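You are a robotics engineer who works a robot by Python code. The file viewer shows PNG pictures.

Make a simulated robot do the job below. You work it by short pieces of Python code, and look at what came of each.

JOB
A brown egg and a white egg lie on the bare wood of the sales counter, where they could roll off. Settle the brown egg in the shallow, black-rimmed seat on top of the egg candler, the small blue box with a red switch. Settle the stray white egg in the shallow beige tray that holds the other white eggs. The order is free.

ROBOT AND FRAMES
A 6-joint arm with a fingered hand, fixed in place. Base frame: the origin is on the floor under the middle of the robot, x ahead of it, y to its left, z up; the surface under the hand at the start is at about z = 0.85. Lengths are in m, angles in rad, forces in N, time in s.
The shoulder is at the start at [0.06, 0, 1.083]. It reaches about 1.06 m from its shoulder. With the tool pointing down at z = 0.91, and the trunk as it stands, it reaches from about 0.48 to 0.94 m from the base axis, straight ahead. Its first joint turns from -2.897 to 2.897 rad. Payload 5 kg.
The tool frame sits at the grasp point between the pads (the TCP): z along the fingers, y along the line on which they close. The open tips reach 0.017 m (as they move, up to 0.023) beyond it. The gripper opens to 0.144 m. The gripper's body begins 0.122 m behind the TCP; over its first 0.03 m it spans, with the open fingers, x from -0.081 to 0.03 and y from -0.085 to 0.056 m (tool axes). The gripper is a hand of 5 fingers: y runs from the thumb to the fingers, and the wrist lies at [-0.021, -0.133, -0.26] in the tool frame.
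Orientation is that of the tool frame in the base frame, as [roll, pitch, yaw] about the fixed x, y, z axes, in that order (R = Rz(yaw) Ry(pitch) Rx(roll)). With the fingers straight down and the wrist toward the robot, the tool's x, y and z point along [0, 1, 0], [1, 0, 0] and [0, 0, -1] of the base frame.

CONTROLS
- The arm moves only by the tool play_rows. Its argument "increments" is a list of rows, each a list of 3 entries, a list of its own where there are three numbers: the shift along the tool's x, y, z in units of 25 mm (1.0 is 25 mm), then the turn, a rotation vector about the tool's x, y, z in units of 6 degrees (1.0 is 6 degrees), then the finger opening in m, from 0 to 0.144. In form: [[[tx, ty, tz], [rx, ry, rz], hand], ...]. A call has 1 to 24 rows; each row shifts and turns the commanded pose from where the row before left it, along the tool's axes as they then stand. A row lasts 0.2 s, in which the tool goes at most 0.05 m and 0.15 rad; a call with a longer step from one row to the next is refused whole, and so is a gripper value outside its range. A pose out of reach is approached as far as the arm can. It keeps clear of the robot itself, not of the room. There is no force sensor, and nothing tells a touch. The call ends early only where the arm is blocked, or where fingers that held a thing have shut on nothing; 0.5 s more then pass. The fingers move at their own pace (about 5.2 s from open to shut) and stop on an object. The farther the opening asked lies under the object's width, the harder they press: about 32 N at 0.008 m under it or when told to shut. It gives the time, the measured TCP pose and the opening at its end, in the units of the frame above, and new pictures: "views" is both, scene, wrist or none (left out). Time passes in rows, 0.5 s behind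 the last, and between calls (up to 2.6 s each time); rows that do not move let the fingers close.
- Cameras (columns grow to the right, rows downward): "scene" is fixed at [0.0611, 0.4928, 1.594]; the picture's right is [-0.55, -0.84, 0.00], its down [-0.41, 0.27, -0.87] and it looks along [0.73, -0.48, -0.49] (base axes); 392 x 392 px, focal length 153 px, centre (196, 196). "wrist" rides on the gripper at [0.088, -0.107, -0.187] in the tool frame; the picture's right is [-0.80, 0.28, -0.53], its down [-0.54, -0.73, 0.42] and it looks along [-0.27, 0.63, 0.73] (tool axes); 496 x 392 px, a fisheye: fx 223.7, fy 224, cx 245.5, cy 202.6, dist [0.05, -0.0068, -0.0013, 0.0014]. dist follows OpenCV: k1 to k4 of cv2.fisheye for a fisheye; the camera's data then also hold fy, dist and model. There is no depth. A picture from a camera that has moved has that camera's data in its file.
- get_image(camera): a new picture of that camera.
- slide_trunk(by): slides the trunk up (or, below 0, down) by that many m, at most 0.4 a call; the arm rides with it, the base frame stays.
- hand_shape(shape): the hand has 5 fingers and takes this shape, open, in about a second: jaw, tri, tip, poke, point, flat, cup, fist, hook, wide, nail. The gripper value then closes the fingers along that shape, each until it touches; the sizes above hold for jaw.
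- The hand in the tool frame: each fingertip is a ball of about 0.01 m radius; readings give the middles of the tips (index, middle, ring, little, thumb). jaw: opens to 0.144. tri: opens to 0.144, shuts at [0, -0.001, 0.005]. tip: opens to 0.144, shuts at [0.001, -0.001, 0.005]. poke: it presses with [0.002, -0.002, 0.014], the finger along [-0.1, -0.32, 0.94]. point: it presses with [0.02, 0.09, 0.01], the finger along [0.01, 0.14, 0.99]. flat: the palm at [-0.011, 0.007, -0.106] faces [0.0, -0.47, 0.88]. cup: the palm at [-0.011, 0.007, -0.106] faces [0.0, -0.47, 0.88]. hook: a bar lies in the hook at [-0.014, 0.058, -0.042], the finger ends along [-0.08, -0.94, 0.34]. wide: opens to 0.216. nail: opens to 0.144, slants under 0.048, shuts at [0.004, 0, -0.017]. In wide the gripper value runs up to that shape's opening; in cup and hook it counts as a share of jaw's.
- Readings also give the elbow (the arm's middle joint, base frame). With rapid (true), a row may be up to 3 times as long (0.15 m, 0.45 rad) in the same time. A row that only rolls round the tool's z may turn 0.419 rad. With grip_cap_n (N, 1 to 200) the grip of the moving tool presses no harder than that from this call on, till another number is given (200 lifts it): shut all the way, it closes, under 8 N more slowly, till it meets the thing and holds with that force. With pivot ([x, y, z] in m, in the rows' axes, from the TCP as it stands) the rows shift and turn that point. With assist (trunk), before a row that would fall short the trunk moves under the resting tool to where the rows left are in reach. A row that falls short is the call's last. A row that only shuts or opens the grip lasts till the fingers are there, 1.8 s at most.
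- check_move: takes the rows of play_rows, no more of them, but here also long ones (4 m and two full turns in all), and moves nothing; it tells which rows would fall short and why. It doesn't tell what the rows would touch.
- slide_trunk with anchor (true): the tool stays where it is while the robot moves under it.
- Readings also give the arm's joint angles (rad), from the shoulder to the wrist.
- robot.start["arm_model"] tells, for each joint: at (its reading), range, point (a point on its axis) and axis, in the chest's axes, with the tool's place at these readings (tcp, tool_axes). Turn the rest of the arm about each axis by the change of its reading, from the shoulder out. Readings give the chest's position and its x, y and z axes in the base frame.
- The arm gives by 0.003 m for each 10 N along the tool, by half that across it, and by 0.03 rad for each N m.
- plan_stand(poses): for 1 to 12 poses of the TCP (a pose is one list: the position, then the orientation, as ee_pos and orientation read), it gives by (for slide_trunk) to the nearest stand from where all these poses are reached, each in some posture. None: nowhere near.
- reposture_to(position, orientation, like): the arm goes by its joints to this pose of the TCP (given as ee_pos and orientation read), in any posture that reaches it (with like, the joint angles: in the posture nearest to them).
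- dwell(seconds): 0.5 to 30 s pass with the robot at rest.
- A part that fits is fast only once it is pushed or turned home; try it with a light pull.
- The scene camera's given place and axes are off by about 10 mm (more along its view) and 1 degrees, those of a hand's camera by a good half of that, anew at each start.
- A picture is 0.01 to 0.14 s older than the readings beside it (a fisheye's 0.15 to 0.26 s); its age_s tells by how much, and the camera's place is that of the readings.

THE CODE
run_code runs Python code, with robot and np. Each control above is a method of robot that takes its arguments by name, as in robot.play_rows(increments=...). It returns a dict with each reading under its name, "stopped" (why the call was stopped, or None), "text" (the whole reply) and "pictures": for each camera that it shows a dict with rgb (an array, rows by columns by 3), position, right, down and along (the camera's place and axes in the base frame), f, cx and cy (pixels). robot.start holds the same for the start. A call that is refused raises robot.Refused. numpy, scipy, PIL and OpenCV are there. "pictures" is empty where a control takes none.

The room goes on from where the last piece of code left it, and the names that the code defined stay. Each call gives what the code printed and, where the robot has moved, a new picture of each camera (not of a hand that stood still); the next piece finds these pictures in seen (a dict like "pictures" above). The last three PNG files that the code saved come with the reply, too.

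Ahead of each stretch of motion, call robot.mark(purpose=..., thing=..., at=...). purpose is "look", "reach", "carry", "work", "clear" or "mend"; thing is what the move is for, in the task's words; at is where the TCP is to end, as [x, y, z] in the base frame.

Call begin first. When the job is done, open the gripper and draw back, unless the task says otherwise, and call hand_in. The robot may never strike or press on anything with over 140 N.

Request:
begin()

```text
The code runs in /workdir/runs/start0.
t: 0.0
ee_pos: [0.533, -0.03, 1.2078]
orientation: [-3.142, -0.001, 1.57]
finger_gap: 0.1435
shape: jaw
fingertips: [[0.0083, 0.0808, 0.0049], [-0.0165, 0.0815, 0.0053], [-0.0396, 0.0834, -0.0001], [-0.0612, 0.0799, -0.0255], [0.0002, -0.0834, 0.0029]]
joint angles: [0.148, -0.304, 0.0, 1.88, -0.182, 1.087, -0.478]
elbow: [-0.0097, 0.0083, 1.4328]
trunk travel left (down, up): [-0.492, 0.098]
chest position: [0.0004, 0.0002, 1.0818]
chest axes: [[1.0, -0.0004, -0.0004], [0.0004, 1.0, -0.0003], [0.0004, 0.0003, 1.0]]
at 0 s; pictures: scene, wrist
```

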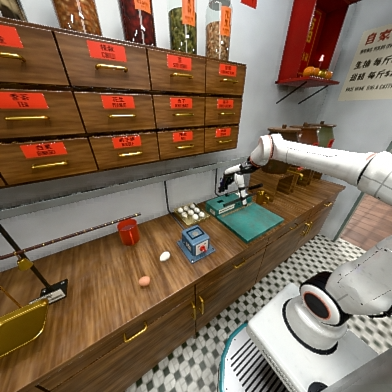

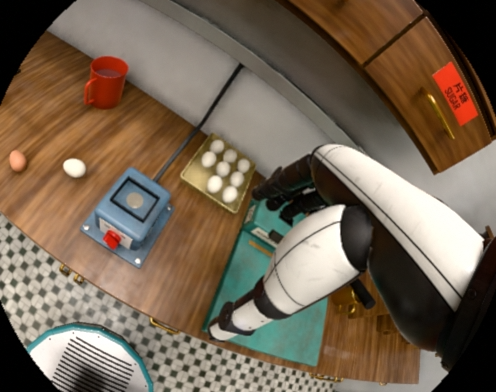

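```python
import numpy as np, cv2
from PIL import Image
s=robot.start
print(s.keys())
for k,v in s.items():
    if k not in('pictures',): print(k,v)
for c,p in s['pictures'].items():
    print(c,{k:(v if k!='rgb' else v.shape) for k,v in p.items()})
def save(rgb,name,box=None,sc=3):
    im=Image.fromarray(np.asarray(rgb,dtype=np.uint8))
    if box: im=im.crop(box)
    im=im.resize((int(im.width*sc),int(im.height*sc)),Image.BICUBIC); im.save(name)
save(s['pictures']['scene']['rgb'],'a.png',(110,170,270,310),7)
save(s['pictures']['wrist']['rgb'],'b.png',(0,100,280,290),4)
```

```text
dict_keys(['stopped', 'text', 't', 'ee_pos', 'orientation', 'finger_gap', 'shape', 'fingertips', 'joint angles', 'elbow', 'trunk travel left (down, up)', 'chest position', 'chest axes', 'pictures', 'arm_model'])
stopped None
text t: 0.0
ee_pos: [0.533, -0.03, 1.2078]
orientation: [-3.142, -0.001, 1.57]
finger_gap: 0.1435
shape: jaw
fingertips: [[0.0083, 0.0808, 0.0049], [-0.0165, 0.0815, 0.0053], [-0.0396, 0.0834, -0.0001], [-0.0612, 0.0799, -0.0255], [0.0002, -0.0834, 0.0029]]
joint angles: [0.148, -0.304, 0.0, 1.88, -0.182, 1.087, -0.478]
elbow: [-0.0097, 0.0083, 1.4328]
trunk travel left (down, up): [-0.492, 0.098]
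chest position: [0.0004, 0.0002, 1.0818]
chest axes: [[1.0, -0.0004, -0.0004], [0.0004, 1.0, -0.0003], [0.0004, 0.0003, 1.0]]
t 0.0
ee_pos [0.533, -0.03, 1.2078]
orientation [-3.142, -0.001, 1.57]
finger_gap 0.1435
shape jaw
fingertips [[0.0083, 0.0808, 0.0049], [-0.0165, 0.0815, 0.0053], [-0.0396, 0.0834, -0.0001], [-0.0612, 0.0799, -0.0255], [0.0002, -0.0834, 0.0029]]
joint angles [0.148, -0.304, 0.0, 1.88, -0.182, 1.087, -0.478]
elbow [-0.0097, 0.0083, 1.4328]
trunk travel left (down, up) [-0.492, 0.098]
chest position [0.0004, 0.0002, 1.0818]
chest axes [[1.0, -0.0004, -0.0004], [0.0004, 1.0, -0.0003], [0.0004, 0.0003, 1.0]]
arm_model {'at': [0.14818, -0.30386, 0.0, 1.87972, -0.18239, 1.08664, -0.47857], 'range': [[-2.86234, 2.86234], [-1.46608, 2.05949], [0.0, 0.0], [0.03491, 2.56563], [-2.86234, 2.86234], [-2.86234, 2.86234], [-3.00197, 3.00197]], 'point': [[0.0597, -0.0003, -0.1714], [0.0596, -0.0004, 0.0003], [0.0281, 0.0043, 0.1015], [-0.0083, 0.0096, 0.3495], [0.1217, -0.0098, 0.388], [0.3977, -0.051, 0.3867], [0.4398, -0.051, 0.3308]], 'axis': [[0.0004, 0.0003, -1.0], [0.1477, 0.989, 0.0004], [0.0, 0.0, 0.0], [0.1477, 0.989, 0.0004], [0.989, -0.1477, -0.0046], [0.6197, 0.7685, -0.159], [0.6021, 0.0, -0.7984]], 'slides': [False, False, False, False, False, False, False], 'tcp': [0.5311, -0.0297, 0.1266], 'tool_axes': [[0.0003, 1.0, 0.0003], [1.0, -0.0003, 0.0004], [0.0004, 0.0003, -1.0]]}
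scene {'position': array([0.0611, 0.4928, 1.594 ]), 'right': array([-0.5459, -0.8378,  0.    ]), 'down': array([-0.4078,  0.2657, -0.8736]), 'along': array([ 0.7319, -0.4769, -0.4867]), 'f': 153.0, 'cx': 196.0, 'cy': 196.0, 'age_s': 0.08, 'rgb': (392, 392, 3)}
wrist {'position': array([0.425 , 0.0592, 1.3952]), 'right': array([ 0.284 , -0.7963,  0.5341]), 'down': array([-0.7254, -0.5427, -0.4234]), 'along': array([ 0.6271, -0.2672, -0.7317]), 'f': 223.7, 'cx': 245.5, 'cy': 202.6, 'fy': 224.0, 'dist': array([ 0.05  , -0.0068, -0.0013,  0.0014]), 'model': 'fisheye', 'age_s': 0.21, 'rgb': (392, 496, 3)}
at 0 s; pictures: a.png, b.png
```

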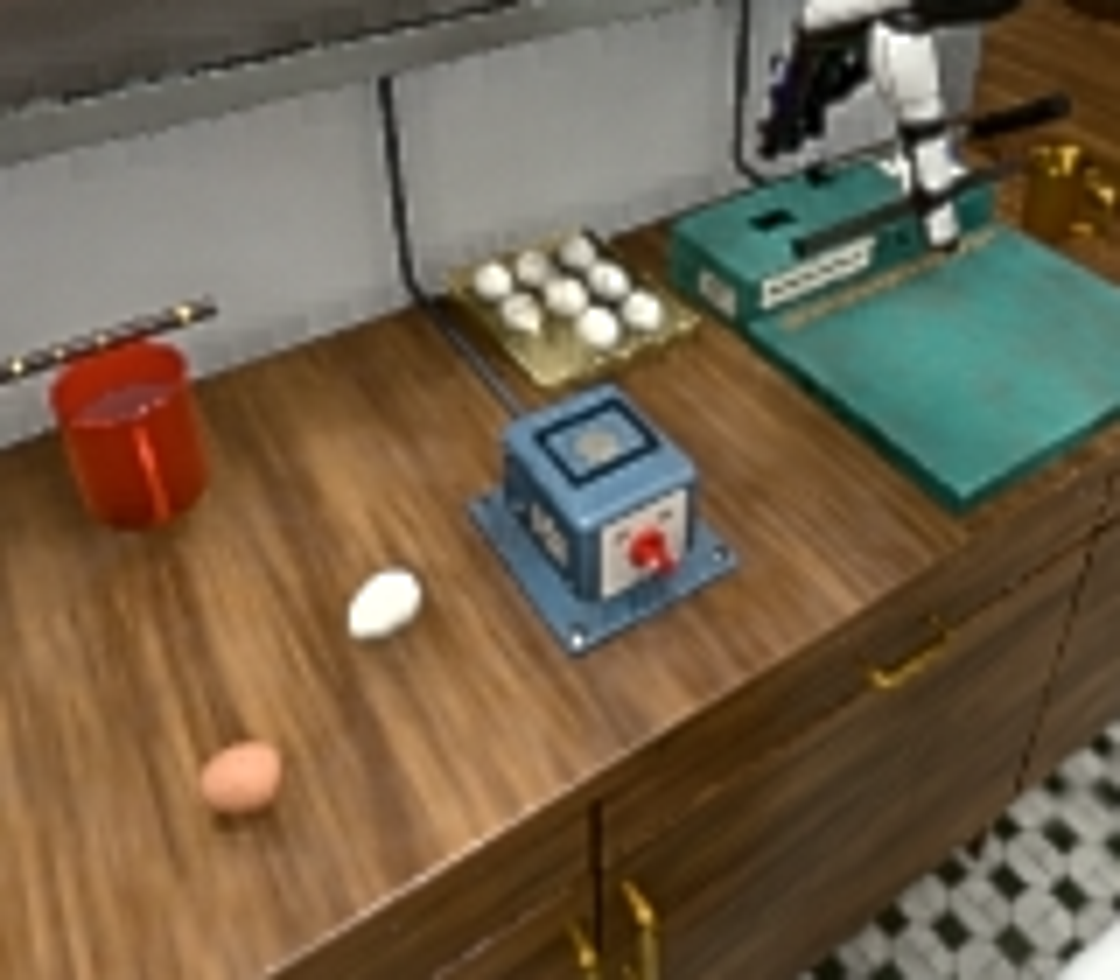

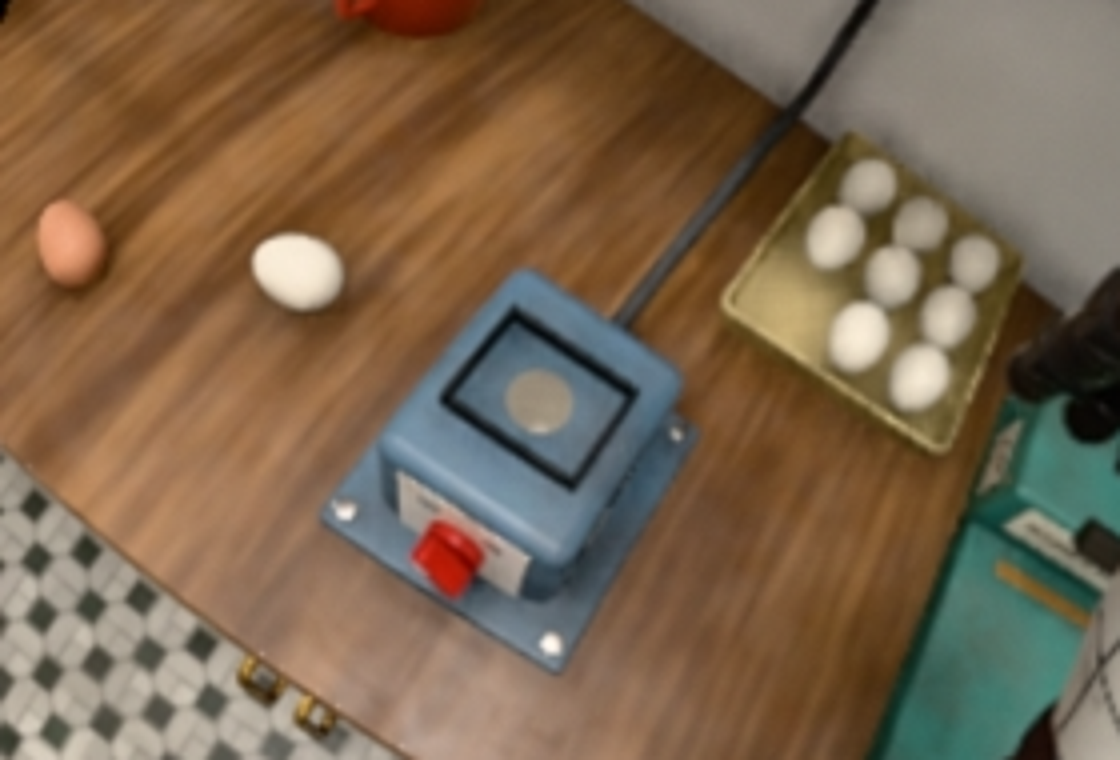

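```python
from scipy.spatial.transform import Rotation as Rot
np.set_printoptions(precision=4,suppress=True)
def ray(p,u,v):
    # u,v: edge coords
    if p.get('model')=='fisheye':
        K=np.array([[p['f'],0,p['cx']],[0,p['fy'],p['cy']],[0,0,1.]])
        x,y=cv2.fisheye.undistortPoints(np.array([[[u-.5,v-.5]]],float),K,np.array(p['dist'],float))[0,0]
    else:
        x,y=(u-p['cx'])/p['f'],(v-p['cy'])/p['f']
    d=x*np.array(p['right'])+y*np.array(p['down'])+np.array(p['along'])
    return np.array(p['position'],float),d/np.linalg.norm(d)
def proj(p,X):
    X=np.atleast_2d(X)-p['position']
    c=np.stack([X@p['right'],X@p['down'],X@p['along']],1)
    if p.get('model')=='fisheye':
        r=np.hypot(c[:,0],c[:,1]); th=np.arctan2(r,c[:,2]); k=p['dist']
        td=th*(1+k[0]*th**2+k[1]*th**4+k[2]*th**6+k[3]*th**8)
        return np.stack([p['f']*td*c[:,0]/r+p['cx']+.5,p['fy']*td*c[:,1]/r+p['cy']+.5],1)
    return np.stack([p['f']*c[:,0]/c[:,2]+p['cx'],p['f']*c[:,1]/c[:,2]+p['cy']],1)
def tri(rays):
    A=np.zeros((3,3));b=np.zeros(3)
    for o,d in rays:
        M=np.eye(3)-np.outer(d,d);A+=M;b+=M@o
    X=np.linalg.solve(A,b)
    return X,[np.linalg.norm(np.cross(X-o,d)) for o,d in rays]
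def onz(r,z):
    o,d=r; return o+d*(z-o[2])/d[2]
S0=s['pictures']['scene'];W0=s['pictures']['wrist']
pts={'brown':((241,777),(71,243)),'white':((385,604),(298,271)),'seat':((596,444),(539,401)),
'rimBL':((535,437),(515,309)),'rimBR':((615,400),(637,393)),'rimFR':((659,442),(573,489)),'rimFL':((575,484),(443,400)),
'screwFL':((577,640),(344,510)),'screwFR':((719,555),(551,644)),
'trayFL':((543,385),(724,303)),'trayFR':((699,317),(942,452)),'trayBL':((443,275),(850,133)),
'e1':((598,327),(859,336)),'e2':((642,311),(919,377)),'e3':((521,314),(835,237)),'e4':((565,296),(892,274)),'e5':((492,281),(869,185)),'e6':((607,281),(948,316))}
for k,(a,b) in pts.items():
    r1=ray(S0,110+a[0]/7,170+a[1]/7);r2=ray(W0,b[0]/4,100+b[1]/4)
    X,e=tri([r1,r2]);print(k,X,np.round(e,4))
save(W0['rgb'],'b.png',None,2.5);save(S0['rgb'],'a.png',None,3)
```

```text
brown [0.5713 0.4582 0.875 ] [0.0003 0.0003]
white [0.6483 0.3192 0.8802] [0.0012 0.0012]
seat [0.629  0.1292 0.9684] [0.0005 0.0005]
rimBL [0.6632 0.1689 0.9708] [0.0016 0.0016]
rimBR [0.661  0.0892 0.9744] [0.0009 0.0009]
rimFR [0.5958 0.0888 0.976 ] [0.0006 0.0006]
rimFL [0.5992 0.1685 0.9694] [0.0007 0.0007]
screwFL [0.5488 0.2018 0.8629] [0.003 0.003]
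screwFR [0.5485 0.0584 0.8702] [0.0024 0.0024]
trayFL [0.8043 0.0819 0.8893] [0.0026 0.0026]
trayFR [ 0.7836 -0.0991  0.9135] [0.0024 0.0024]
trayBL [1.0297 0.0825 0.8934] [0.0002 0.0002]
e1 [ 0.8432 -0.011   0.8978] [0.0008 0.0008]
e2 [ 0.8383 -0.0642  0.9018] [0.002 0.002]
e3 [0.9171 0.0427 0.8917] [0.0012 0.0012]
e4 [ 0.9102 -0.0097  0.9004] [0.0018 0.0018]
e5 [0.9822 0.0436 0.8985] [0.0009 0.0009]
e6 [ 0.907  -0.0641  0.9018] [0.0015 0.0015]
at 0 s; pictures: b.png, a.png
```

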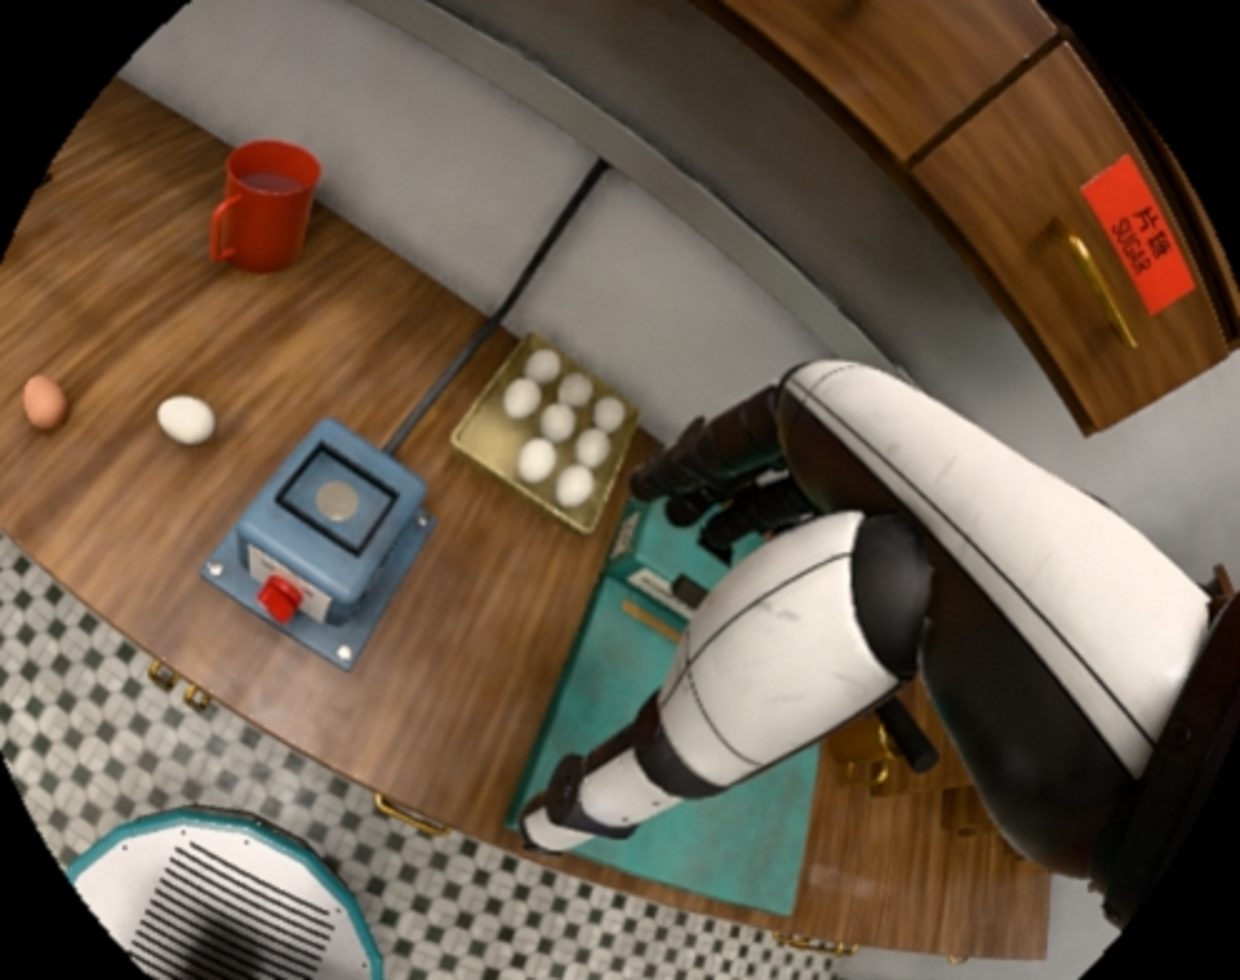

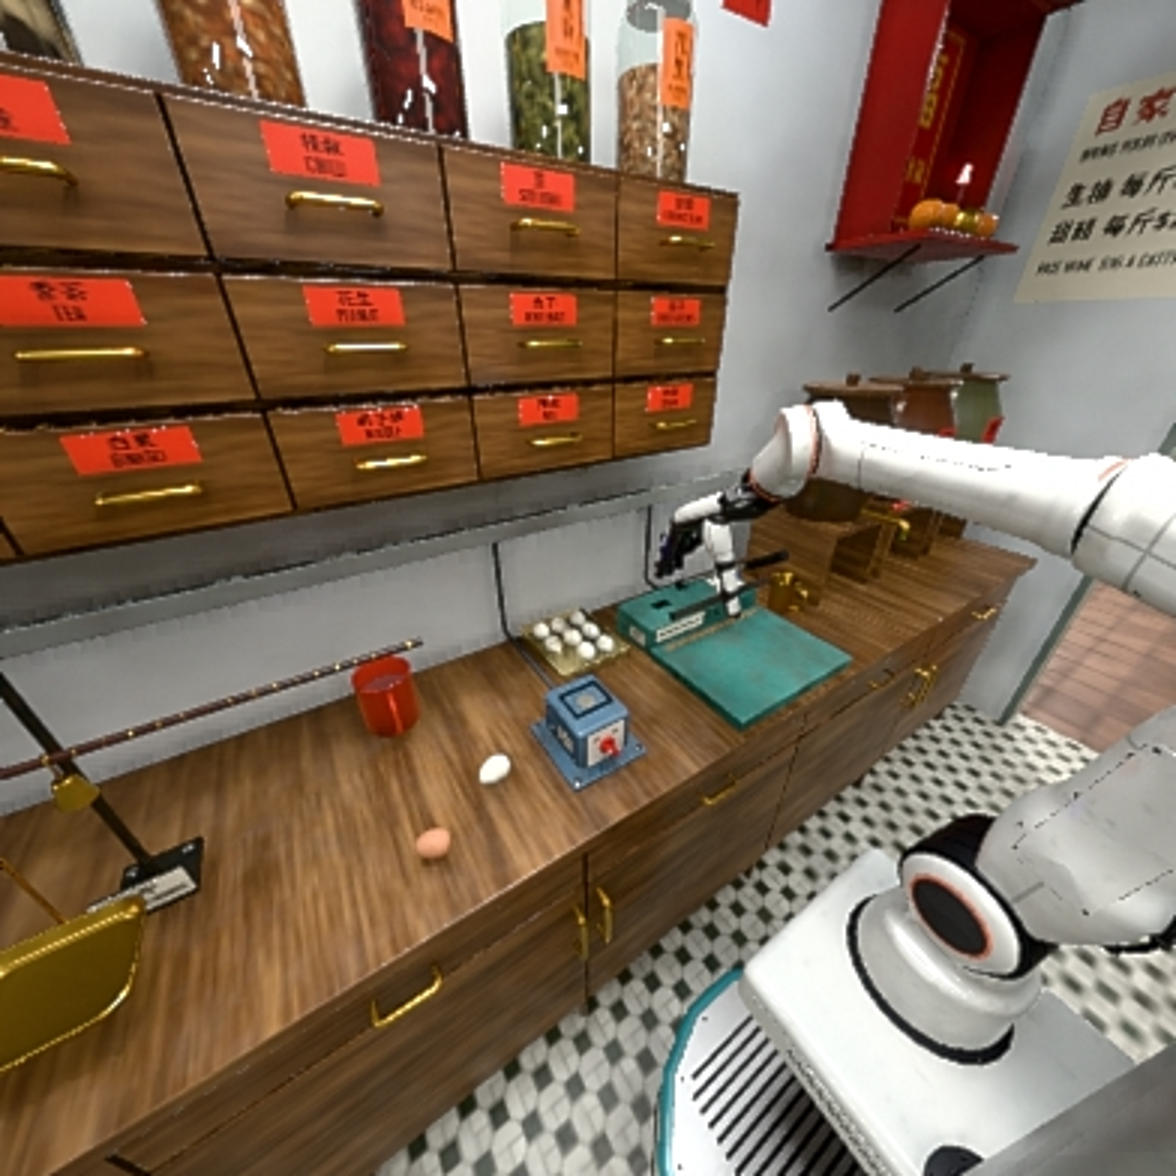

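```python
from scipy.optimize import least_squares
def contour(p,X,kind,rad=0.05,up=8,thr=None):
    c=proj(p,X)[0]; d=np.linalg.norm(X-p['position']); R=int(p['f']*rad/d*1.4)+3
    x0,y0=max(int(c[0])-R,0),max(int(c[1])-R,0)
    crop=np.asarray(p['rgb'])[y0:int(c[1])+R,x0:int(c[0])+R].astype(np.float32)
    big=cv2.resize(crop,None,fx=up,fy=up,interpolation=cv2.INTER_CUBIC)
    return big,(x0,y0)
ims=[]
for X in ([0.5713,0.4582,0.875],[0.6483,0.3192,0.880]):
    for p in (S0,W0):
        big,o=contour(p,np.array(X),'w',up=14); print(o,big.shape)
        can=np.zeros((620,620,3),np.uint8); b=np.clip(big,0,255).astype(np.uint8)[:620,:620]; can[:b.shape[0],:b.shape[1]]=b; ims.append(can)
Image.fromarray(np.vstack([np.hstack(ims[:2]),np.hstack(ims[2:])])).save('a.png')
X,e=tri([ray(S0,710/3,443/3),ray(W0,1088/2.5,435/2.5)]);print('drawer corner',X,e)
for uv in [(478,480),(295,510),(15,560)]:
    print(onz(ray(S0,uv[0]/3,uv[1]/3),X[2]))
print('mug',tri([ray(S0,381/3,672/3),ray(W0,273/2.5,166/2.5)]))
```

```text
(129, 265) (420, 420, 3)
(0, 134) (728, 602, 3)
(150, 242) (392, 392, 3)
(46, 140) (784, 784, 3)
drawer corner [ 0.8433 -0.3579  1.363 ] [np.float64(0.00414589961814106), np.float64(0.004145899618141155)]
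[0.8488 0.2145 1.363 ]
[0.8463 0.5015 1.363 ]
[0.8277 0.7874 1.363 ]
mug (array([0.9045, 0.4458, 0.9908]), [np.float64(0.0003532298292090432), np.float64(0.0003532298292090523)])
at 0 s; pictures: a.png
```

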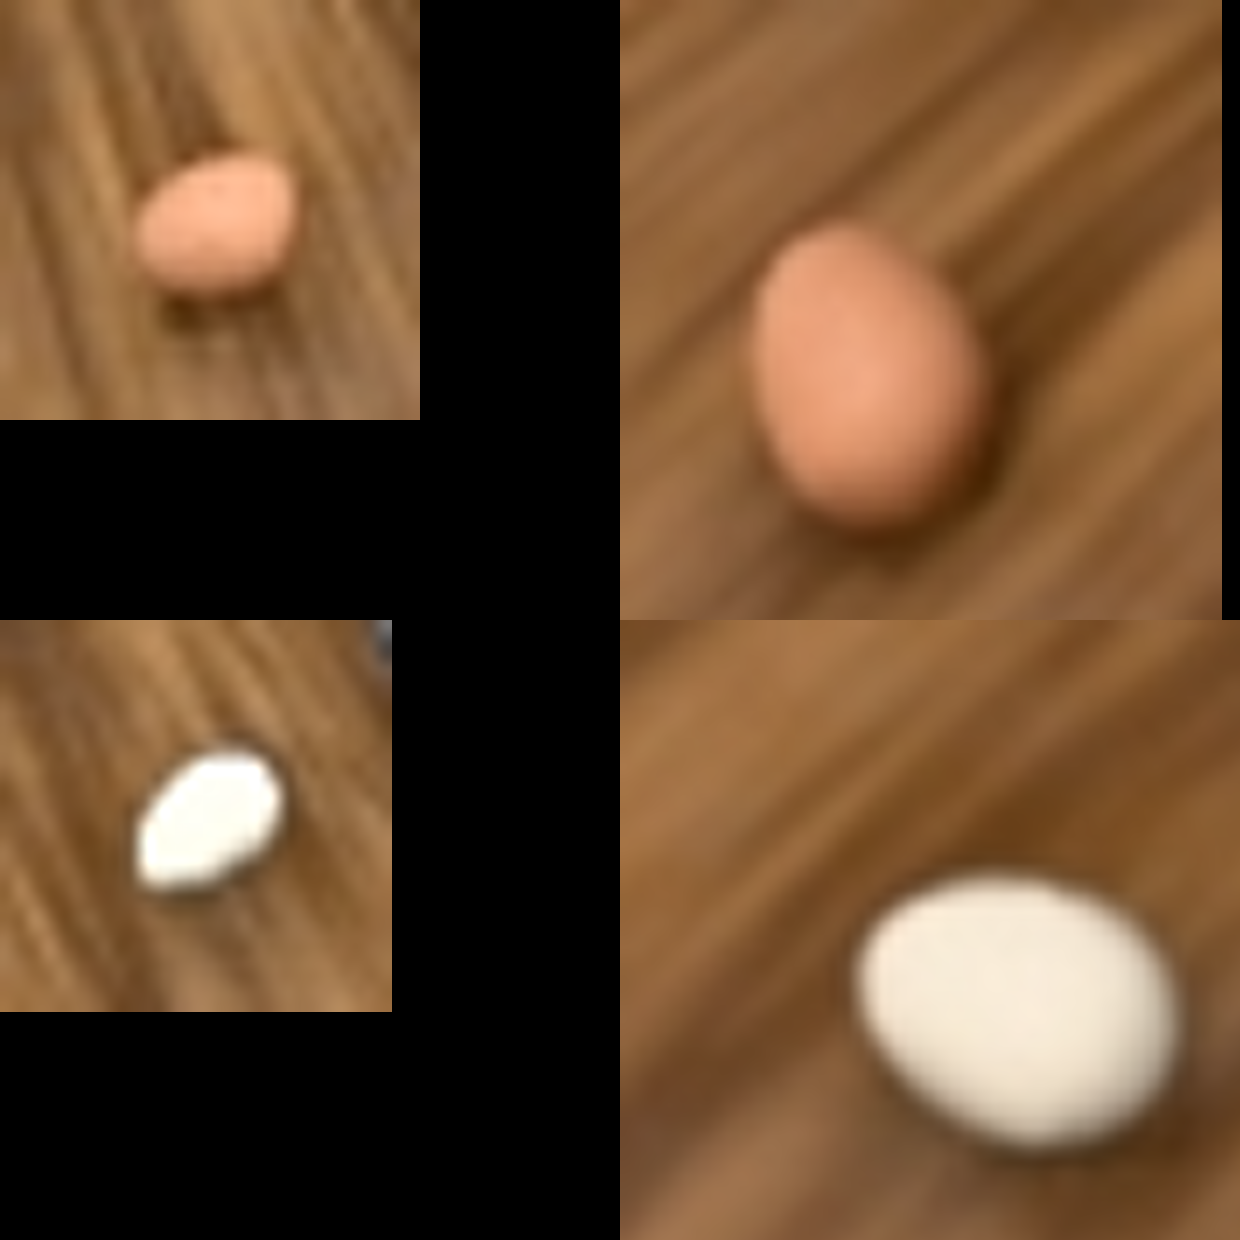

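```python
from scipy.ndimage import map_coordinates, gaussian_filter1d
def edgepts(p,X,w,n=48,rmin=0.012,rmax=0.04):
    # radial edge search in angular space
    X=np.array(X);o=p['position'];d=X-o;D=np.linalg.norm(d);d/=D
    a=np.cross(d,[0,0,1.]);a/=np.linalg.norm(a);b=np.cross(d,a)
    img=np.asarray(p['rgb']).astype(float)@np.array(w,float)
    out=[]
    rs=np.linspace(rmin,rmax,120)
    for t in np.linspace(0,2*np.pi,n,endpoint=False):
        P=X+rs[:,None]*(np.cos(t)*a+np.sin(t)*b)
        uv=proj(p,P); val=map_coordinates(img,[uv[:,1]-.5,uv[:,0]-.5],order=3,mode='nearest')
        g=gaussian_filter1d(val,2,order=1); out.append(uv[np.argmin(g)])
    return np.array(out)
def eggsurf(q,nu=40,nv=48):
    x,y,z,psi,a,b,k=q[:7]
    t=np.linspace(0,np.pi,nu)[:,None];ph=np.linspace(0,2*np.pi,nv,endpoint=False)[None]
    l=a*np.cos(t)+0*ph; r=b*np.sin(t)*(1-k*np.cos(t))
    P=np.stack([l,r*np.cos(ph),r*np.sin(ph)],-1).reshape(-1,3)
    pit=q[7] if len(q)>7 else 0
    return P@Rot.from_euler('ZY',[psi,pit]).as_matrix().T+[x,y,z]
def silres(p,q,E):
    o=p['position'];d=np.array(q[:3])-o;D=np.linalg.norm(d);d/=D
    a=np.cross(d,[0,0,1.]);a/=np.linalg.norm(a);b=np.cross(d,a)
    P=eggsurf(q)-o; m=np.stack([P@a,P@b],1)/(P@d)[:,None]
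    e=np.stack([E@a,E@b],1)/(E@d)[:,None]
    T=np.linspace(0,2*np.pi,120,endpoint=False);N=np.stack([np.cos(T),np.sin(T)])
    h=(m@N).max(0)
    return ((e@N)-h).max(1)*p['f']
def dirs(p,uv): return np.array([ray(p,*x)[1] for x in uv])
fits={}
for name,X,w in (('brown',[0.5713,0.4582,0.875],[1,-.6,.8]),('white',[0.6483,0.3192,0.880],[0,.3,1])):
    Es=[dirs(p,edgepts(p,X,w)) for p in (S0,W0)]
    best=None
    for psi in np.arange(0,6.28,.8):
        r=least_squares(lambda q:np.concatenate([silres(p,q,E) for p,E in zip((S0,W0),Es)]+[[(q[6]-.1)*5]]),list(X)+[psi,.029,.022,.1],loss='soft_l1',f_scale=.3,x_scale=[.01,.01,.01,1,.01,.01,.3])
        if best is None or r.cost<best.cost: best=r
    print(name,best.x,np.degrees(best.x[3]),best.cost); fits[name]=best.x
```

```text
brown [ 0.5709  0.4563  0.8783 -0.5226  0.0204  0.0246  0.261 ] -29.941842416888395 2.432970872703291
white [0.649  0.3205 0.8802 1.8588 0.0305 0.0216 0.1135] 106.49942739188992 1.753168319510751
at 0 s; pictures: none, as the robot has not moved
```

```python
def fitegg(ps,X,w,psi0=None,zfix=None,wts=None,pitch=False):
    Es=[dirs(p,edgepts(p,X,w)) for p in ps]; res=[]
    for psi in (np.arange(0,6.28,.8) if psi0 is None else [psi0]):
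        f=lambda q:np.concatenate([silres(p,q,E) for p,E in zip(ps,Es)]+[[(q[6]-.1)*15]]+([[(q[2]-zfix)*3000]] if zfix else []))
        r=least_squares(f,list(X)+[psi,.029,.022,.1],loss='soft_l1',f_scale=.3,x_scale=[.01,.01,.01,1,.01,.01,.3],bounds=([-9,-9,-9,-20,.025,.017,0],[9,9,9,20,.034,.025,.25]))
        res.append((r.cost,r.x))
    res.sort(key=lambda t:t[0]); return res
for c,x in fitegg([S0,W0],[0.5713,0.4582,0.875],[1,-.6,.8]): print(round(c,2),x,np.degrees(x[3])%360)
for c,x in fitegg([W0],[0.5713,0.4582,0.875],[1,-.6,.8],zfix=.875): print(round(c,2),x,np.degrees(x[3])%360)
```

```text
3.86 [0.5705 0.459  0.877  1.1762 0.0273 0.0203 0.1036] 67.39083135843732
3.86 [0.5705 0.4589 0.877  1.1668 0.0273 0.0203 0.1005] 66.85556977123497
3.86 [0.5705 0.459  0.877  1.1608 0.0274 0.0203 0.1021] 66.50937003492143
3.86 [0.5705 0.459  0.877  1.1583 0.0274 0.0203 0.1025] 66.36513862421884
4.18 [0.5697 0.457  0.8767 4.2181 0.0267 0.0205 0.0838] 241.68172297116408
4.18 [0.5697 0.457  0.8767 4.2183 0.0267 0.0205 0.0843] 241.6887120311729
4.19 [0.5697 0.457  0.8767 4.1994 0.0268 0.0205 0.087 ] 240.60721531409686
4.19 [0.5697 0.457  0.8767 4.2076 0.0268 0.0205 0.0852] 241.07691557767453
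2.4 [0.5716 0.4613 0.875  1.171  0.0294 0.0202 0.1111] 67.09520018468747
2.4 [0.5716 0.4613 0.875  1.171  0.0294 0.0202 0.1111] 67.0952024513218
2.4 [0.5716 0.4613 0.875  1.171  0.0294 0.0202 0.1111] 67.09520251553316
2.4 [0.5716 0.4613 0.875  1.171  0.0294 0.0202 0.1111] 67.09520203533896
2.9 [0.5707 0.4592 0.875  4.2218 0.0291 0.0204 0.0836] 241.8940995041476
2.9 [0.5707 0.4592 0.875  4.2218 0.0291 0.0204 0.0835] 241.8919777861078
2.91 [0.5707 0.4592 0.875  4.2156 0.029  0.0204 0.087 ] 241.5338058845107
2.91 [0.5707 0.4593 0.875  4.201  0.029  0.0204 0.0886] 240.69833587011482
at 0 s; pictures: none, as the robot has not moved
```

```python
from scipy.spatial.transform import Slerp
from scipy.interpolate import CubicSpline, PchipInterpolator
R0=np.array([[0,1,0],[1,0,0],[0,0,-1.]]).T
def Rh(deg,tilt=0,roll=0): return Rot.from_euler('z',deg,degrees=True).as_matrix()@R0@Rot.from_euler('XY',[tilt,roll],degrees=True).as_matrix()
last=s
def pose(r=None):
    r=r or last; return np.array(r['ee_pos'],float),Rot.from_euler('xyz',r['orientation']).as_matrix()
def rows_from(poses):
    p,R=pose(); rows=[]
    for P,Q,g in poses:
        t=R.T@(np.array(P)-p)/0.025; w=Rot.from_matrix(R.T@Q).as_rotvec()/np.radians(6)
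        rows.append([[float(x) for x in t],[float(x) for x in w],float(g)]); p,R=np.array(P),Q
    return rows
def bez(ctrl,t):
    c=np.array(ctrl,float)
    while len(c)>1: c=c[:-1]*(1-t)+c[1:]*t
    return c[0]
def path(ctrl,R1,g0,g1,n,rot=(0,1),ease=True):
    p,R=pose(); ctrl=[p]+list(ctrl)
    T=np.linspace(0,1,400);C=np.array([bez(ctrl,t) for t in T]);L=np.r_[0,np.cumsum(np.linalg.norm(np.diff(C,axis=0),axis=1))]
    sl=Slerp([0,1],Rot.from_matrix([R,R1])); out=[]
    for i in range(1,n+1):
        u=i/n; e=u*u*(3-2*u) if ease else u
        P=np.array([np.interp(e*L[-1],L,C[:,k]) for k in range(3)])
        out.append((P,sl(np.clip((e-rot[0])/(rot[1]-rot[0]),0,1)).as_matrix(),g0+(g1-g0)*u))
    return out
def show(r):
    print({k:r[k] for k in ('stopped','t','ee_pos','orientation','finger_gap','fingertips','joint angles')})
robot.mark(purpose='reach',thing='brown egg',at=[0.571,0.459,0.883])
last=robot.hand_shape(shape='tri'); show(last)
pp=path([[0.56,0.30,1.19],[0.571,0.459,1.10],[0.571,0.459,0.97]],Rh(-24),0.144,0.08,20)
rows=rows_from(pp); print(max(np.linalg.norm(r[0])*.025 for r in rows))
print(robot.check_move(increments=rows)['text'])
def P6(p,R): return [float(x) for x in list(p)+list(Rot.from_matrix(R).as_euler('xyz'))]
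print(robot.plan_stand(poses=[P6([.571,.459,.88],Rh(-24)),P6([.63,.13,1.0],Rh(0)),P6([.649,.32,.88],Rh(16)),P6([.845,.043,.89],Rh(-40)),P6([.845,.043,.89],Rh(0))])['text'])
print(robot.plan_stand(poses=[P6([.845,.043,.89],Rh(-90))])['text'])
```

```text
{'stopped': None, 't': 0.9, 'ee_pos': [0.5329, -0.0298, 1.2079], 'orientation': [-3.142, 0.001, 1.569], 'finger_gap': 0.1434, 'fingertips': [[0.0128, 0.0818, 0.0052], [-0.0122, 0.0814, 0.0061], [-0.0366, -0.0096, -0.0717], [-0.0526, -0.0125, -0.0812], [0.0002, -0.0834, 0.0029]], 'joint angles': [0.148, -0.304, 0.0, 1.88, -0.183, 1.086, -0.476]}
0.04427910691716962
every row is in reach
fingertips at the last pose, as now bent (base frame): [[0.648, 0.438, 0.966], [0.639, 0.415, 0.965], [0.545, 0.431, 1.043], [0.537, 0.417, 1.053], [0.493, 0.493, 0.968]]
by: 0.0
by: None
at 1 s; pictures: scene, wrist
```

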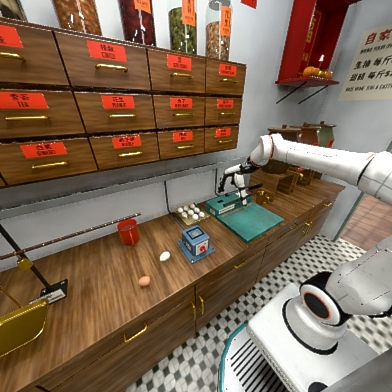

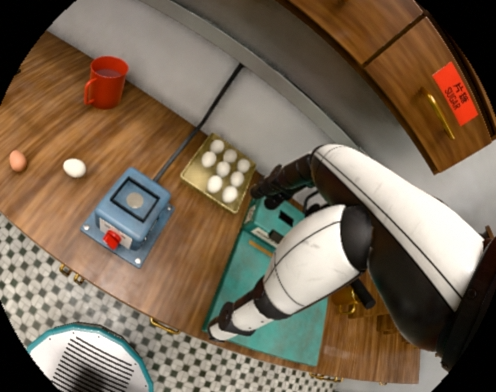

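```python
S1=seen['scene'];W1=seen['wrist']
r=ray(S0,422/3,643/3)
for z in np.arange(1.0,1.36,.025):
    X=onz(r,z);print(X,proj(W0,X)[0], onz(ray(S0,0,772/3),z))
print('post base',onz(ray(S0,150/3,865/3),.865))
save(S1['rgb'],'a.png',(0,190,160,380),6)
save(W1['rgb'],'b.png',(0,20,130,150),8)
```

```text
[0.9455 0.3501 1.    ] [142.8818  74.2214] [0.9609 0.9917 1.    ]
[0.9082 0.3561 1.025 ] [135.2326  70.5086] [0.923  0.9707 1.025 ]
[0.871  0.3621 1.05  ] [126.6054  66.4   ] [0.8852 0.9497 1.05  ]
[0.8338 0.3681 1.075 ] [116.8311  61.8468] [0.8473 0.9287 1.075 ]
[0.7966 0.3741 1.1   ] [105.7091  56.7986] [0.8094 0.9077 1.1   ]
[0.7594 0.3801 1.125 ] [93.0044 51.2062] [0.7715 0.8867 1.125 ]
[0.7221 0.3861 1.15  ] [78.446  45.0287] [0.7337 0.8657 1.15  ]
[0.6849 0.3921 1.175 ] [61.7287 38.2413] [0.6958 0.8447 1.175 ]
[0.6477 0.3981 1.2   ] [42.5178 30.847 ] [0.6579 0.8237 1.2   ]
[0.6105 0.4042 1.225 ] [20.4533 22.8846] [0.6201 0.8027 1.225 ]
[0.5733 0.4102 1.25  ] [-4.8622 14.4242] [0.5822 0.7817 1.25  ]
[0.536  0.4162 1.275 ] [-33.9228   5.5319] [0.5443 0.7607 1.275 ]
[0.4988 0.4222 1.3   ] [-67.4742  -3.8122] [0.5065 0.7397 1.3   ]
[0.4616 0.4282 1.325 ] [-106.7852  -13.8269] [0.4686 0.7187 1.325 ]
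[0.4244 0.4342 1.35  ] [-153.9566  -24.993 ] [0.4307 0.6977 1.35  ]
post base [0.7849 0.84   0.865 ]
at 1 s; pictures: a.png, b.png
```

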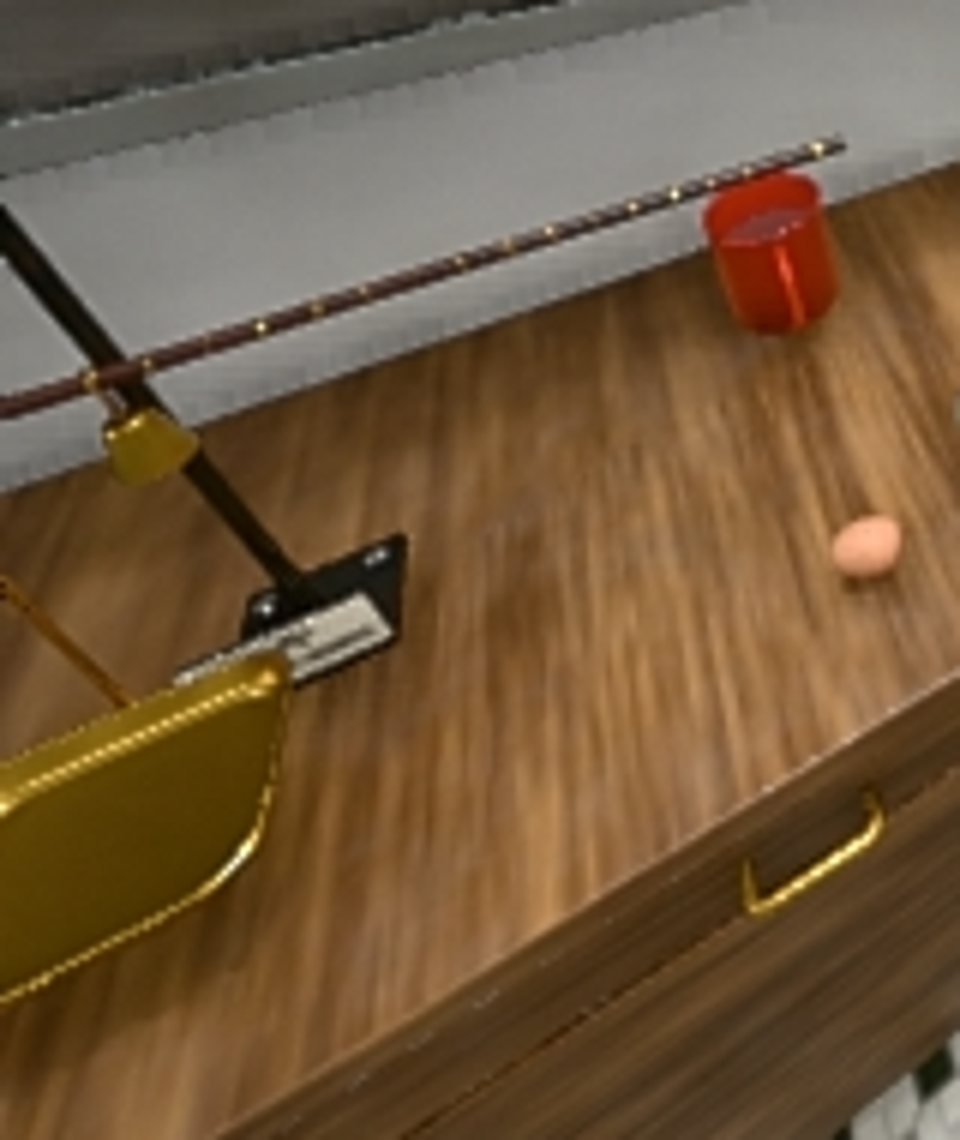

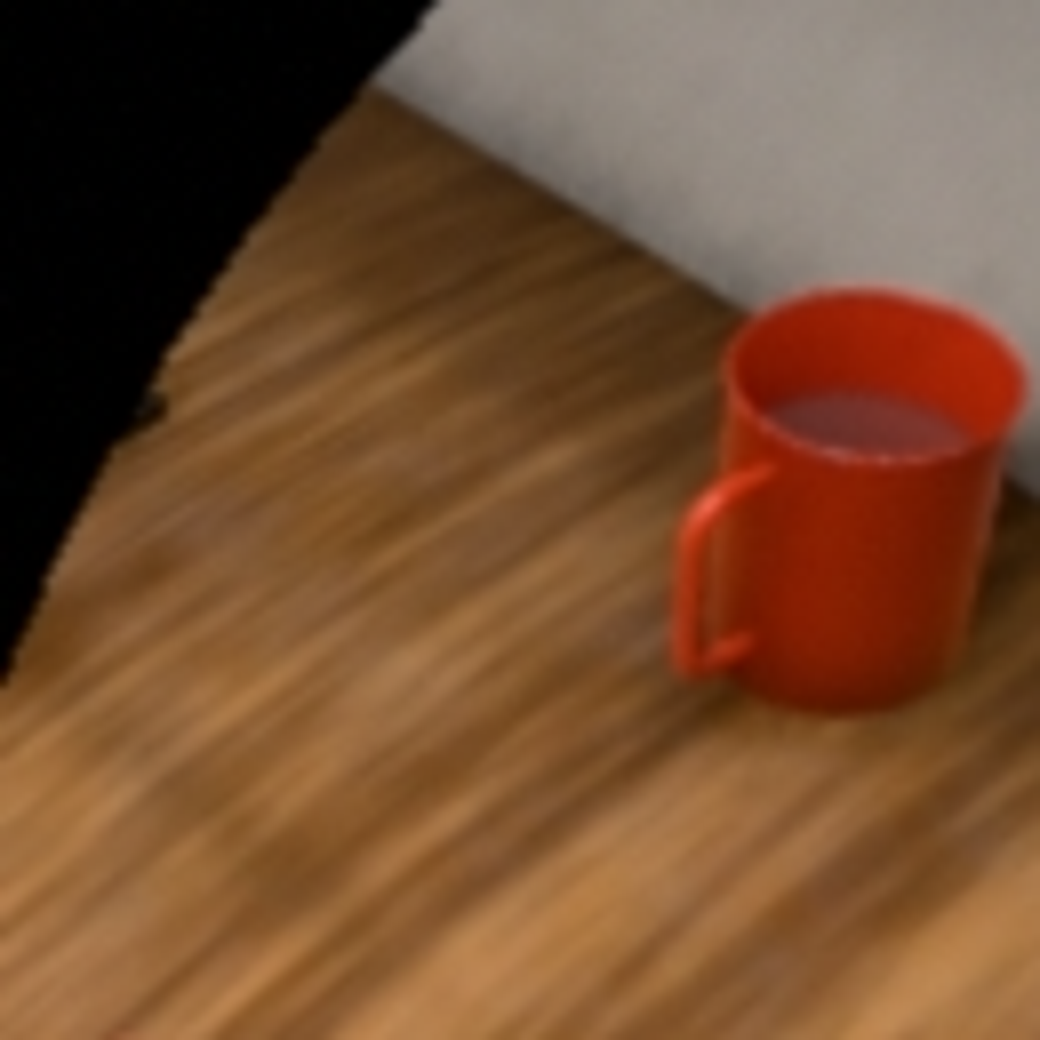

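```python
rb=ray(S0,422/3,643/3)
BEAM=np.array([onz(rb,z)+[0,dy,0] for z in np.arange(1.19,1.34,.005) for dy in np.arange(0,.4,.01)])
def handspheres(P,R,g):
    h=g/2+.01
    S=[([-0.021,-0.133,-0.26],.065),([-0.021,-0.09,-0.205],.05),([-0.02,-0.04,-0.15],.055),([-0.02,0.01,-0.11],.05),([-0.055,0.01,-0.09],.035),([0.088,-0.107,-0.187],.03),
       ([.013,h,.008],.012),([-.012,h,.008],.012),([0,-h,.006],.012),([0,h+.015,-.04],.025),([0,-h-.01,-.04],.018)]
    return [(P+R@np.array(c),r) for c,r in S]
def boxd(c,lo,hi): return np.linalg.norm(np.maximum(0,np.maximum(np.array(lo)-c,c-np.array(hi))))
def clear(pp,top=.98):
    for P,R,g in pp:
        H=handspheres(P,R,g)
        print(P,round(g,3),'beam %.3f'%min(np.linalg.norm(BEAM-c,axis=1).min()-r for c,r in H),'candler %.3f'%min(boxd(c,[.53,.06,.85],[.70,.2,top])-r for c,r in H),
          'white %.3f'%min(np.linalg.norm(c-[.649,.32,.878])-r-.03 for c,r in H),'brown %.3f'%min(np.linalg.norm(c-[.571,.459,.877])-r-.028 for c,r in H))
pp=path([[0.50,0.16,1.10],[0.49,0.27,0.955],[0.569,0.455,0.935]],Rh(-24),0.144,0.08,20)
clear(pp)
rows=rows_from(pp); print(max(np.linalg.norm(r[0])*.025 for r in rows))
print(robot.check_move(increments=rows)['text'])
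```

```text
[ 0.5323 -0.0262  1.2059] 0.141 beam 0.343 candler 0.218 white 0.422 brown 0.533
[ 0.5305 -0.0161  1.2   ] 0.138 beam 0.331 candler 0.209 white 0.411 brown 0.521
[ 0.5279 -0.0002  1.1904] 0.134 beam 0.313 candler 0.196 white 0.394 brown 0.504
[0.5245 0.0206 1.1774] 0.131 beam 0.289 candler 0.180 white 0.372 brown 0.480
[0.5207 0.0453 1.1611] 0.128 beam 0.262 candler 0.161 white 0.345 brown 0.451
[0.5168 0.0733 1.1418] 0.125 beam 0.231 candler 0.142 white 0.314 brown 0.419
[0.5132 0.1037 1.1199] 0.122 beam 0.199 candler 0.120 white 0.280 brown 0.382
[0.5103 0.1359 1.0961] 0.118 beam 0.169 candler 0.096 white 0.244 brown 0.344
[0.5086 0.1695 1.0711] 0.115 beam 0.141 candler 0.071 white 0.207 brown 0.304
[0.5086 0.204  1.0458] 0.112 beam 0.119 candler 0.046 white 0.169 brown 0.262
[0.5106 0.2391 1.0215] 0.109 beam 0.106 candler 0.024 white 0.133 brown 0.221
[0.5148 0.2744 0.9993] 0.106 beam 0.104 candler 0.035 white 0.100 brown 0.181
[0.5211 0.3091 0.98  ] 0.102 beam 0.085 candler 0.067 white 0.074 brown 0.143
[0.5291 0.3424 0.9645] 0.099 beam 0.070 candler 0.080 white 0.058 brown 0.108
[0.5382 0.3732 0.9529] 0.096 beam 0.062 candler 0.099 white 0.051 brown 0.079
[0.5475 0.4005 0.9449] 0.093 beam 0.060 candler 0.121 white 0.051 brown 0.056
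[0.556  0.4231 0.9398] 0.09 beam 0.059 candler 0.141 white 0.059 brown 0.042
[0.5629 0.4403 0.9369] 0.086 beam 0.058 candler 0.157 white 0.068 brown 0.035
[0.5674 0.4512 0.9354] 0.083 beam 0.056 candler 0.167 white 0.076 brown 0.032
[0.569 0.455 0.935] 0.08 beam 0.056 candler 0.171 white 0.079 brown 0.031
0.04276211448143423
every row is in reach
fingertips at the last pose, as now bent (base frame): [[0.646, 0.434, 0.931], [0.637, 0.412, 0.93], [0.543, 0.427, 1.008], [0.535, 0.413, 1.018], [0.491, 0.489, 0.933]]
at 1 s; pictures: scene, wrist
```

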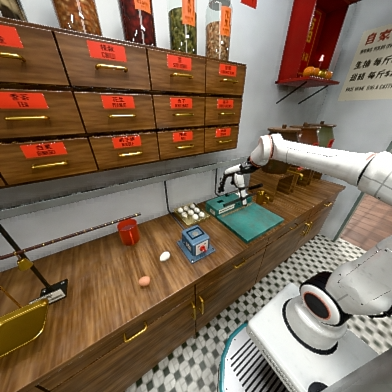

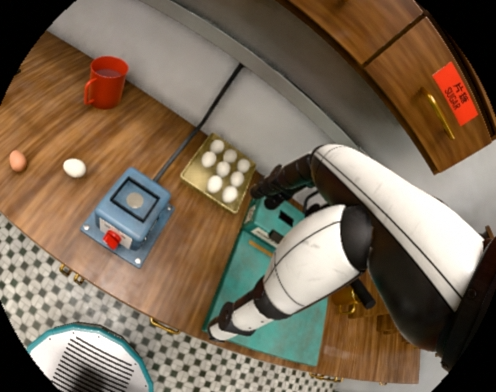

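```python
pp=path([[0.50,0.18,1.115],[0.49,0.28,0.955],[0.569,0.455,0.935]],Rh(-24),0.144,0.075,20)
robot.mark(purpose='reach',thing='brown egg',at=[0.571,0.459,0.883])
last=robot.play_rows(increments=rows_from(pp)); show(last)
```

```text
{'stopped': None, 't': 6.0, 'ee_pos': [0.5678, 0.4567, 0.9371], 'orientation': [3.139, 0.002, 1.156], 'finger_gap': 0.0758, 'fingertips': [[0.0122, 0.0478, 0.0064], [-0.0123, 0.0484, 0.0054], [-0.0349, -0.01, -0.0775], [-0.0524, -0.0122, -0.088], [0.0002, -0.0486, 0.0047]], 'joint angles': [-0.916, 0.609, 0.0, 1.433, -1.084, 1.246, 1.347]}
at 6 s; pictures: scene, wrist
```

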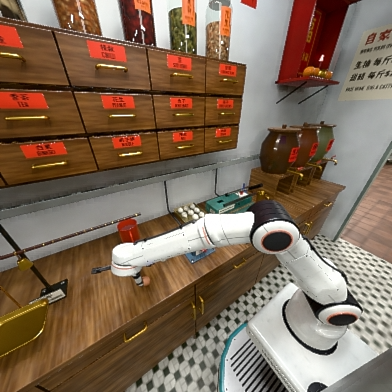

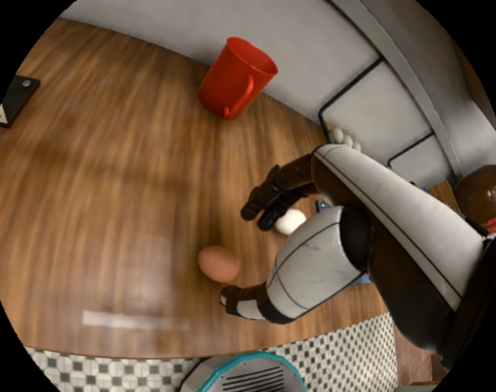

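```python
S2=seen['scene'];W2=seen['wrist'];L2=last
print({k:v for k,v in W2.items() if k!='rgb'})
def overlay(p,name,box,sc,circles=(),points=(),uvs=()):
    im=Image.fromarray(np.asarray(p['rgb'],dtype=np.uint8)).crop(box); im=np.array(im.resize((im.width*sc,im.height*sc),Image.BICUBIC))
    im=(255*(im/255.)**.75).astype(np.uint8)
    f=lambda uv:tuple(int(round(x)) for x in (uv-np.array(box[:2]))*sc)
    for X,r in circles:
        d=X-p['position'];d/=np.linalg.norm(d);a=np.cross(d,[0,0,1.]);a/=np.linalg.norm(a);b=np.cross(d,a)
        for t in np.linspace(0,6.28,36): cv2.circle(im,f(proj(p,X+r*(np.cos(t)*a+np.sin(t)*b))[0]),1,(0,255,0),-1)
    for X in points: cv2.circle(im,f(proj(p,np.array(X))[0]),2,(255,0,255),-1)
    for uv in uvs: cv2.circle(im,f(np.array(uv)),2,(0,255,255),-1)
    Image.fromarray(im).save(name)
def tips(r):
    P,R=pose(r); return [P+R@np.array(t) for t in r['fingertips']]
X=np.array([.5705,.459,.877])
print(proj(W2,X), tri([ray(W2,219,264),ray(W0,71/4,100+243/4)]),tri([ray(W2,219,264),ray(S0,110+241/7,170+777/7)]))
Xc=onz(ray(W2,219,264),.875)
E=edgepts(W2,Xc,[1,-1.3,.3])
overlay(W2,'a.png',(180,180,320,330),7,circles=[(t,.01) for t in tips(last)],points=[X,[.649,.3205,.880]],uvs=E)
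```

```text
{'position': array([0.5046, 0.5816, 1.1222]), 'right': array([-0.0623, -0.841 ,  0.5374]), 'down': array([-0.882 , -0.2057, -0.424 ]), 'along': array([ 0.4671, -0.5004, -0.729 ]), 'f': 223.7, 'cx': 245.5, 'cy': 202.6, 'fy': 224.0, 'dist': array([ 0.05  , -0.0068, -0.0013,  0.0014]), 'model': 'fisheye', 'age_s': 0.195}
[[219.5524 260.5279]] (array([0.5691, 0.4583, 0.8746]), [np.float64(0.0024412979624283196), np.float64(0.0024412979624280897)]) (array([0.5667, 0.4594, 0.8788]), [np.float64(0.0016326638449341512), np.float64(0.0016326638449341575)])
at 6 s; pictures: a.png
```

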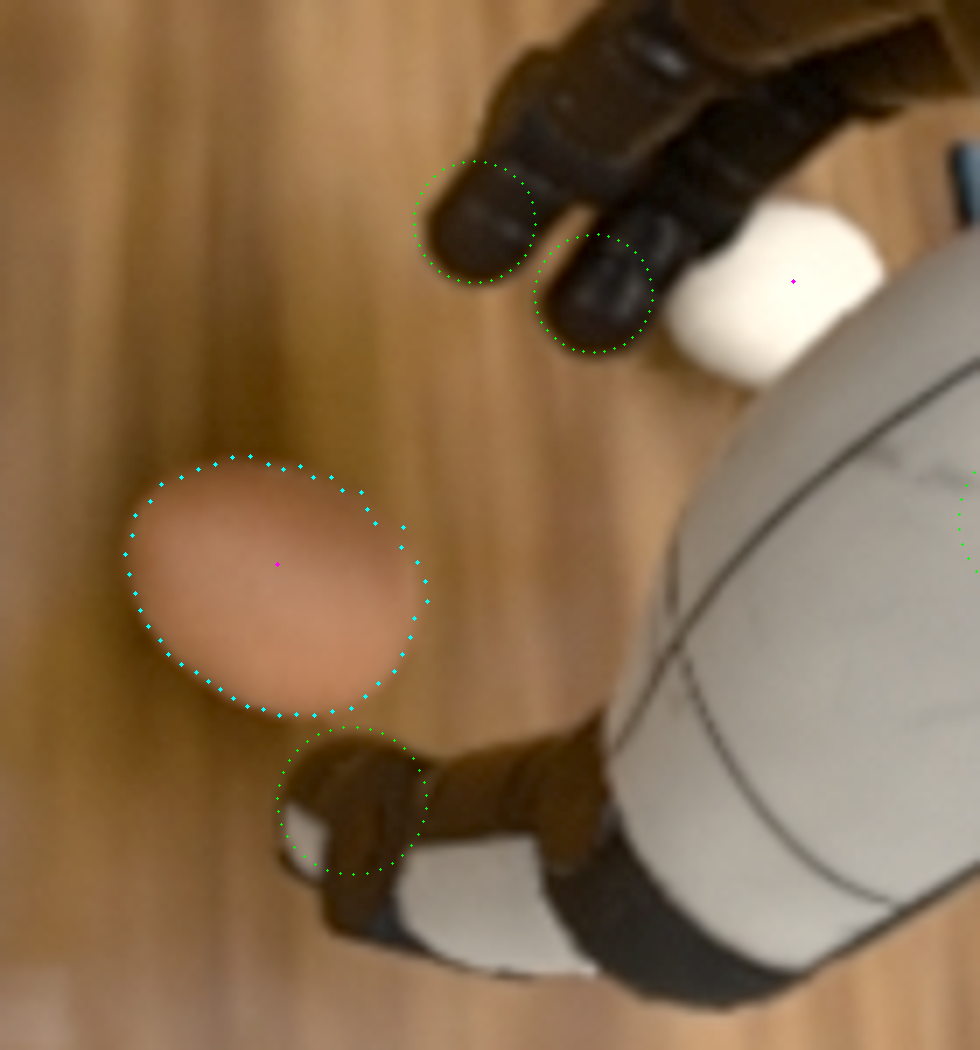

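```python
overlay(W2,'a.png',(180,20,400,180),5)
overlay(W0,'b.png',(60,40,280,200),5)
overlay(S0,'c.png',(100,160,220,260),9)
```

```text
at 6 s; pictures: a.png, b.png, c.png
```

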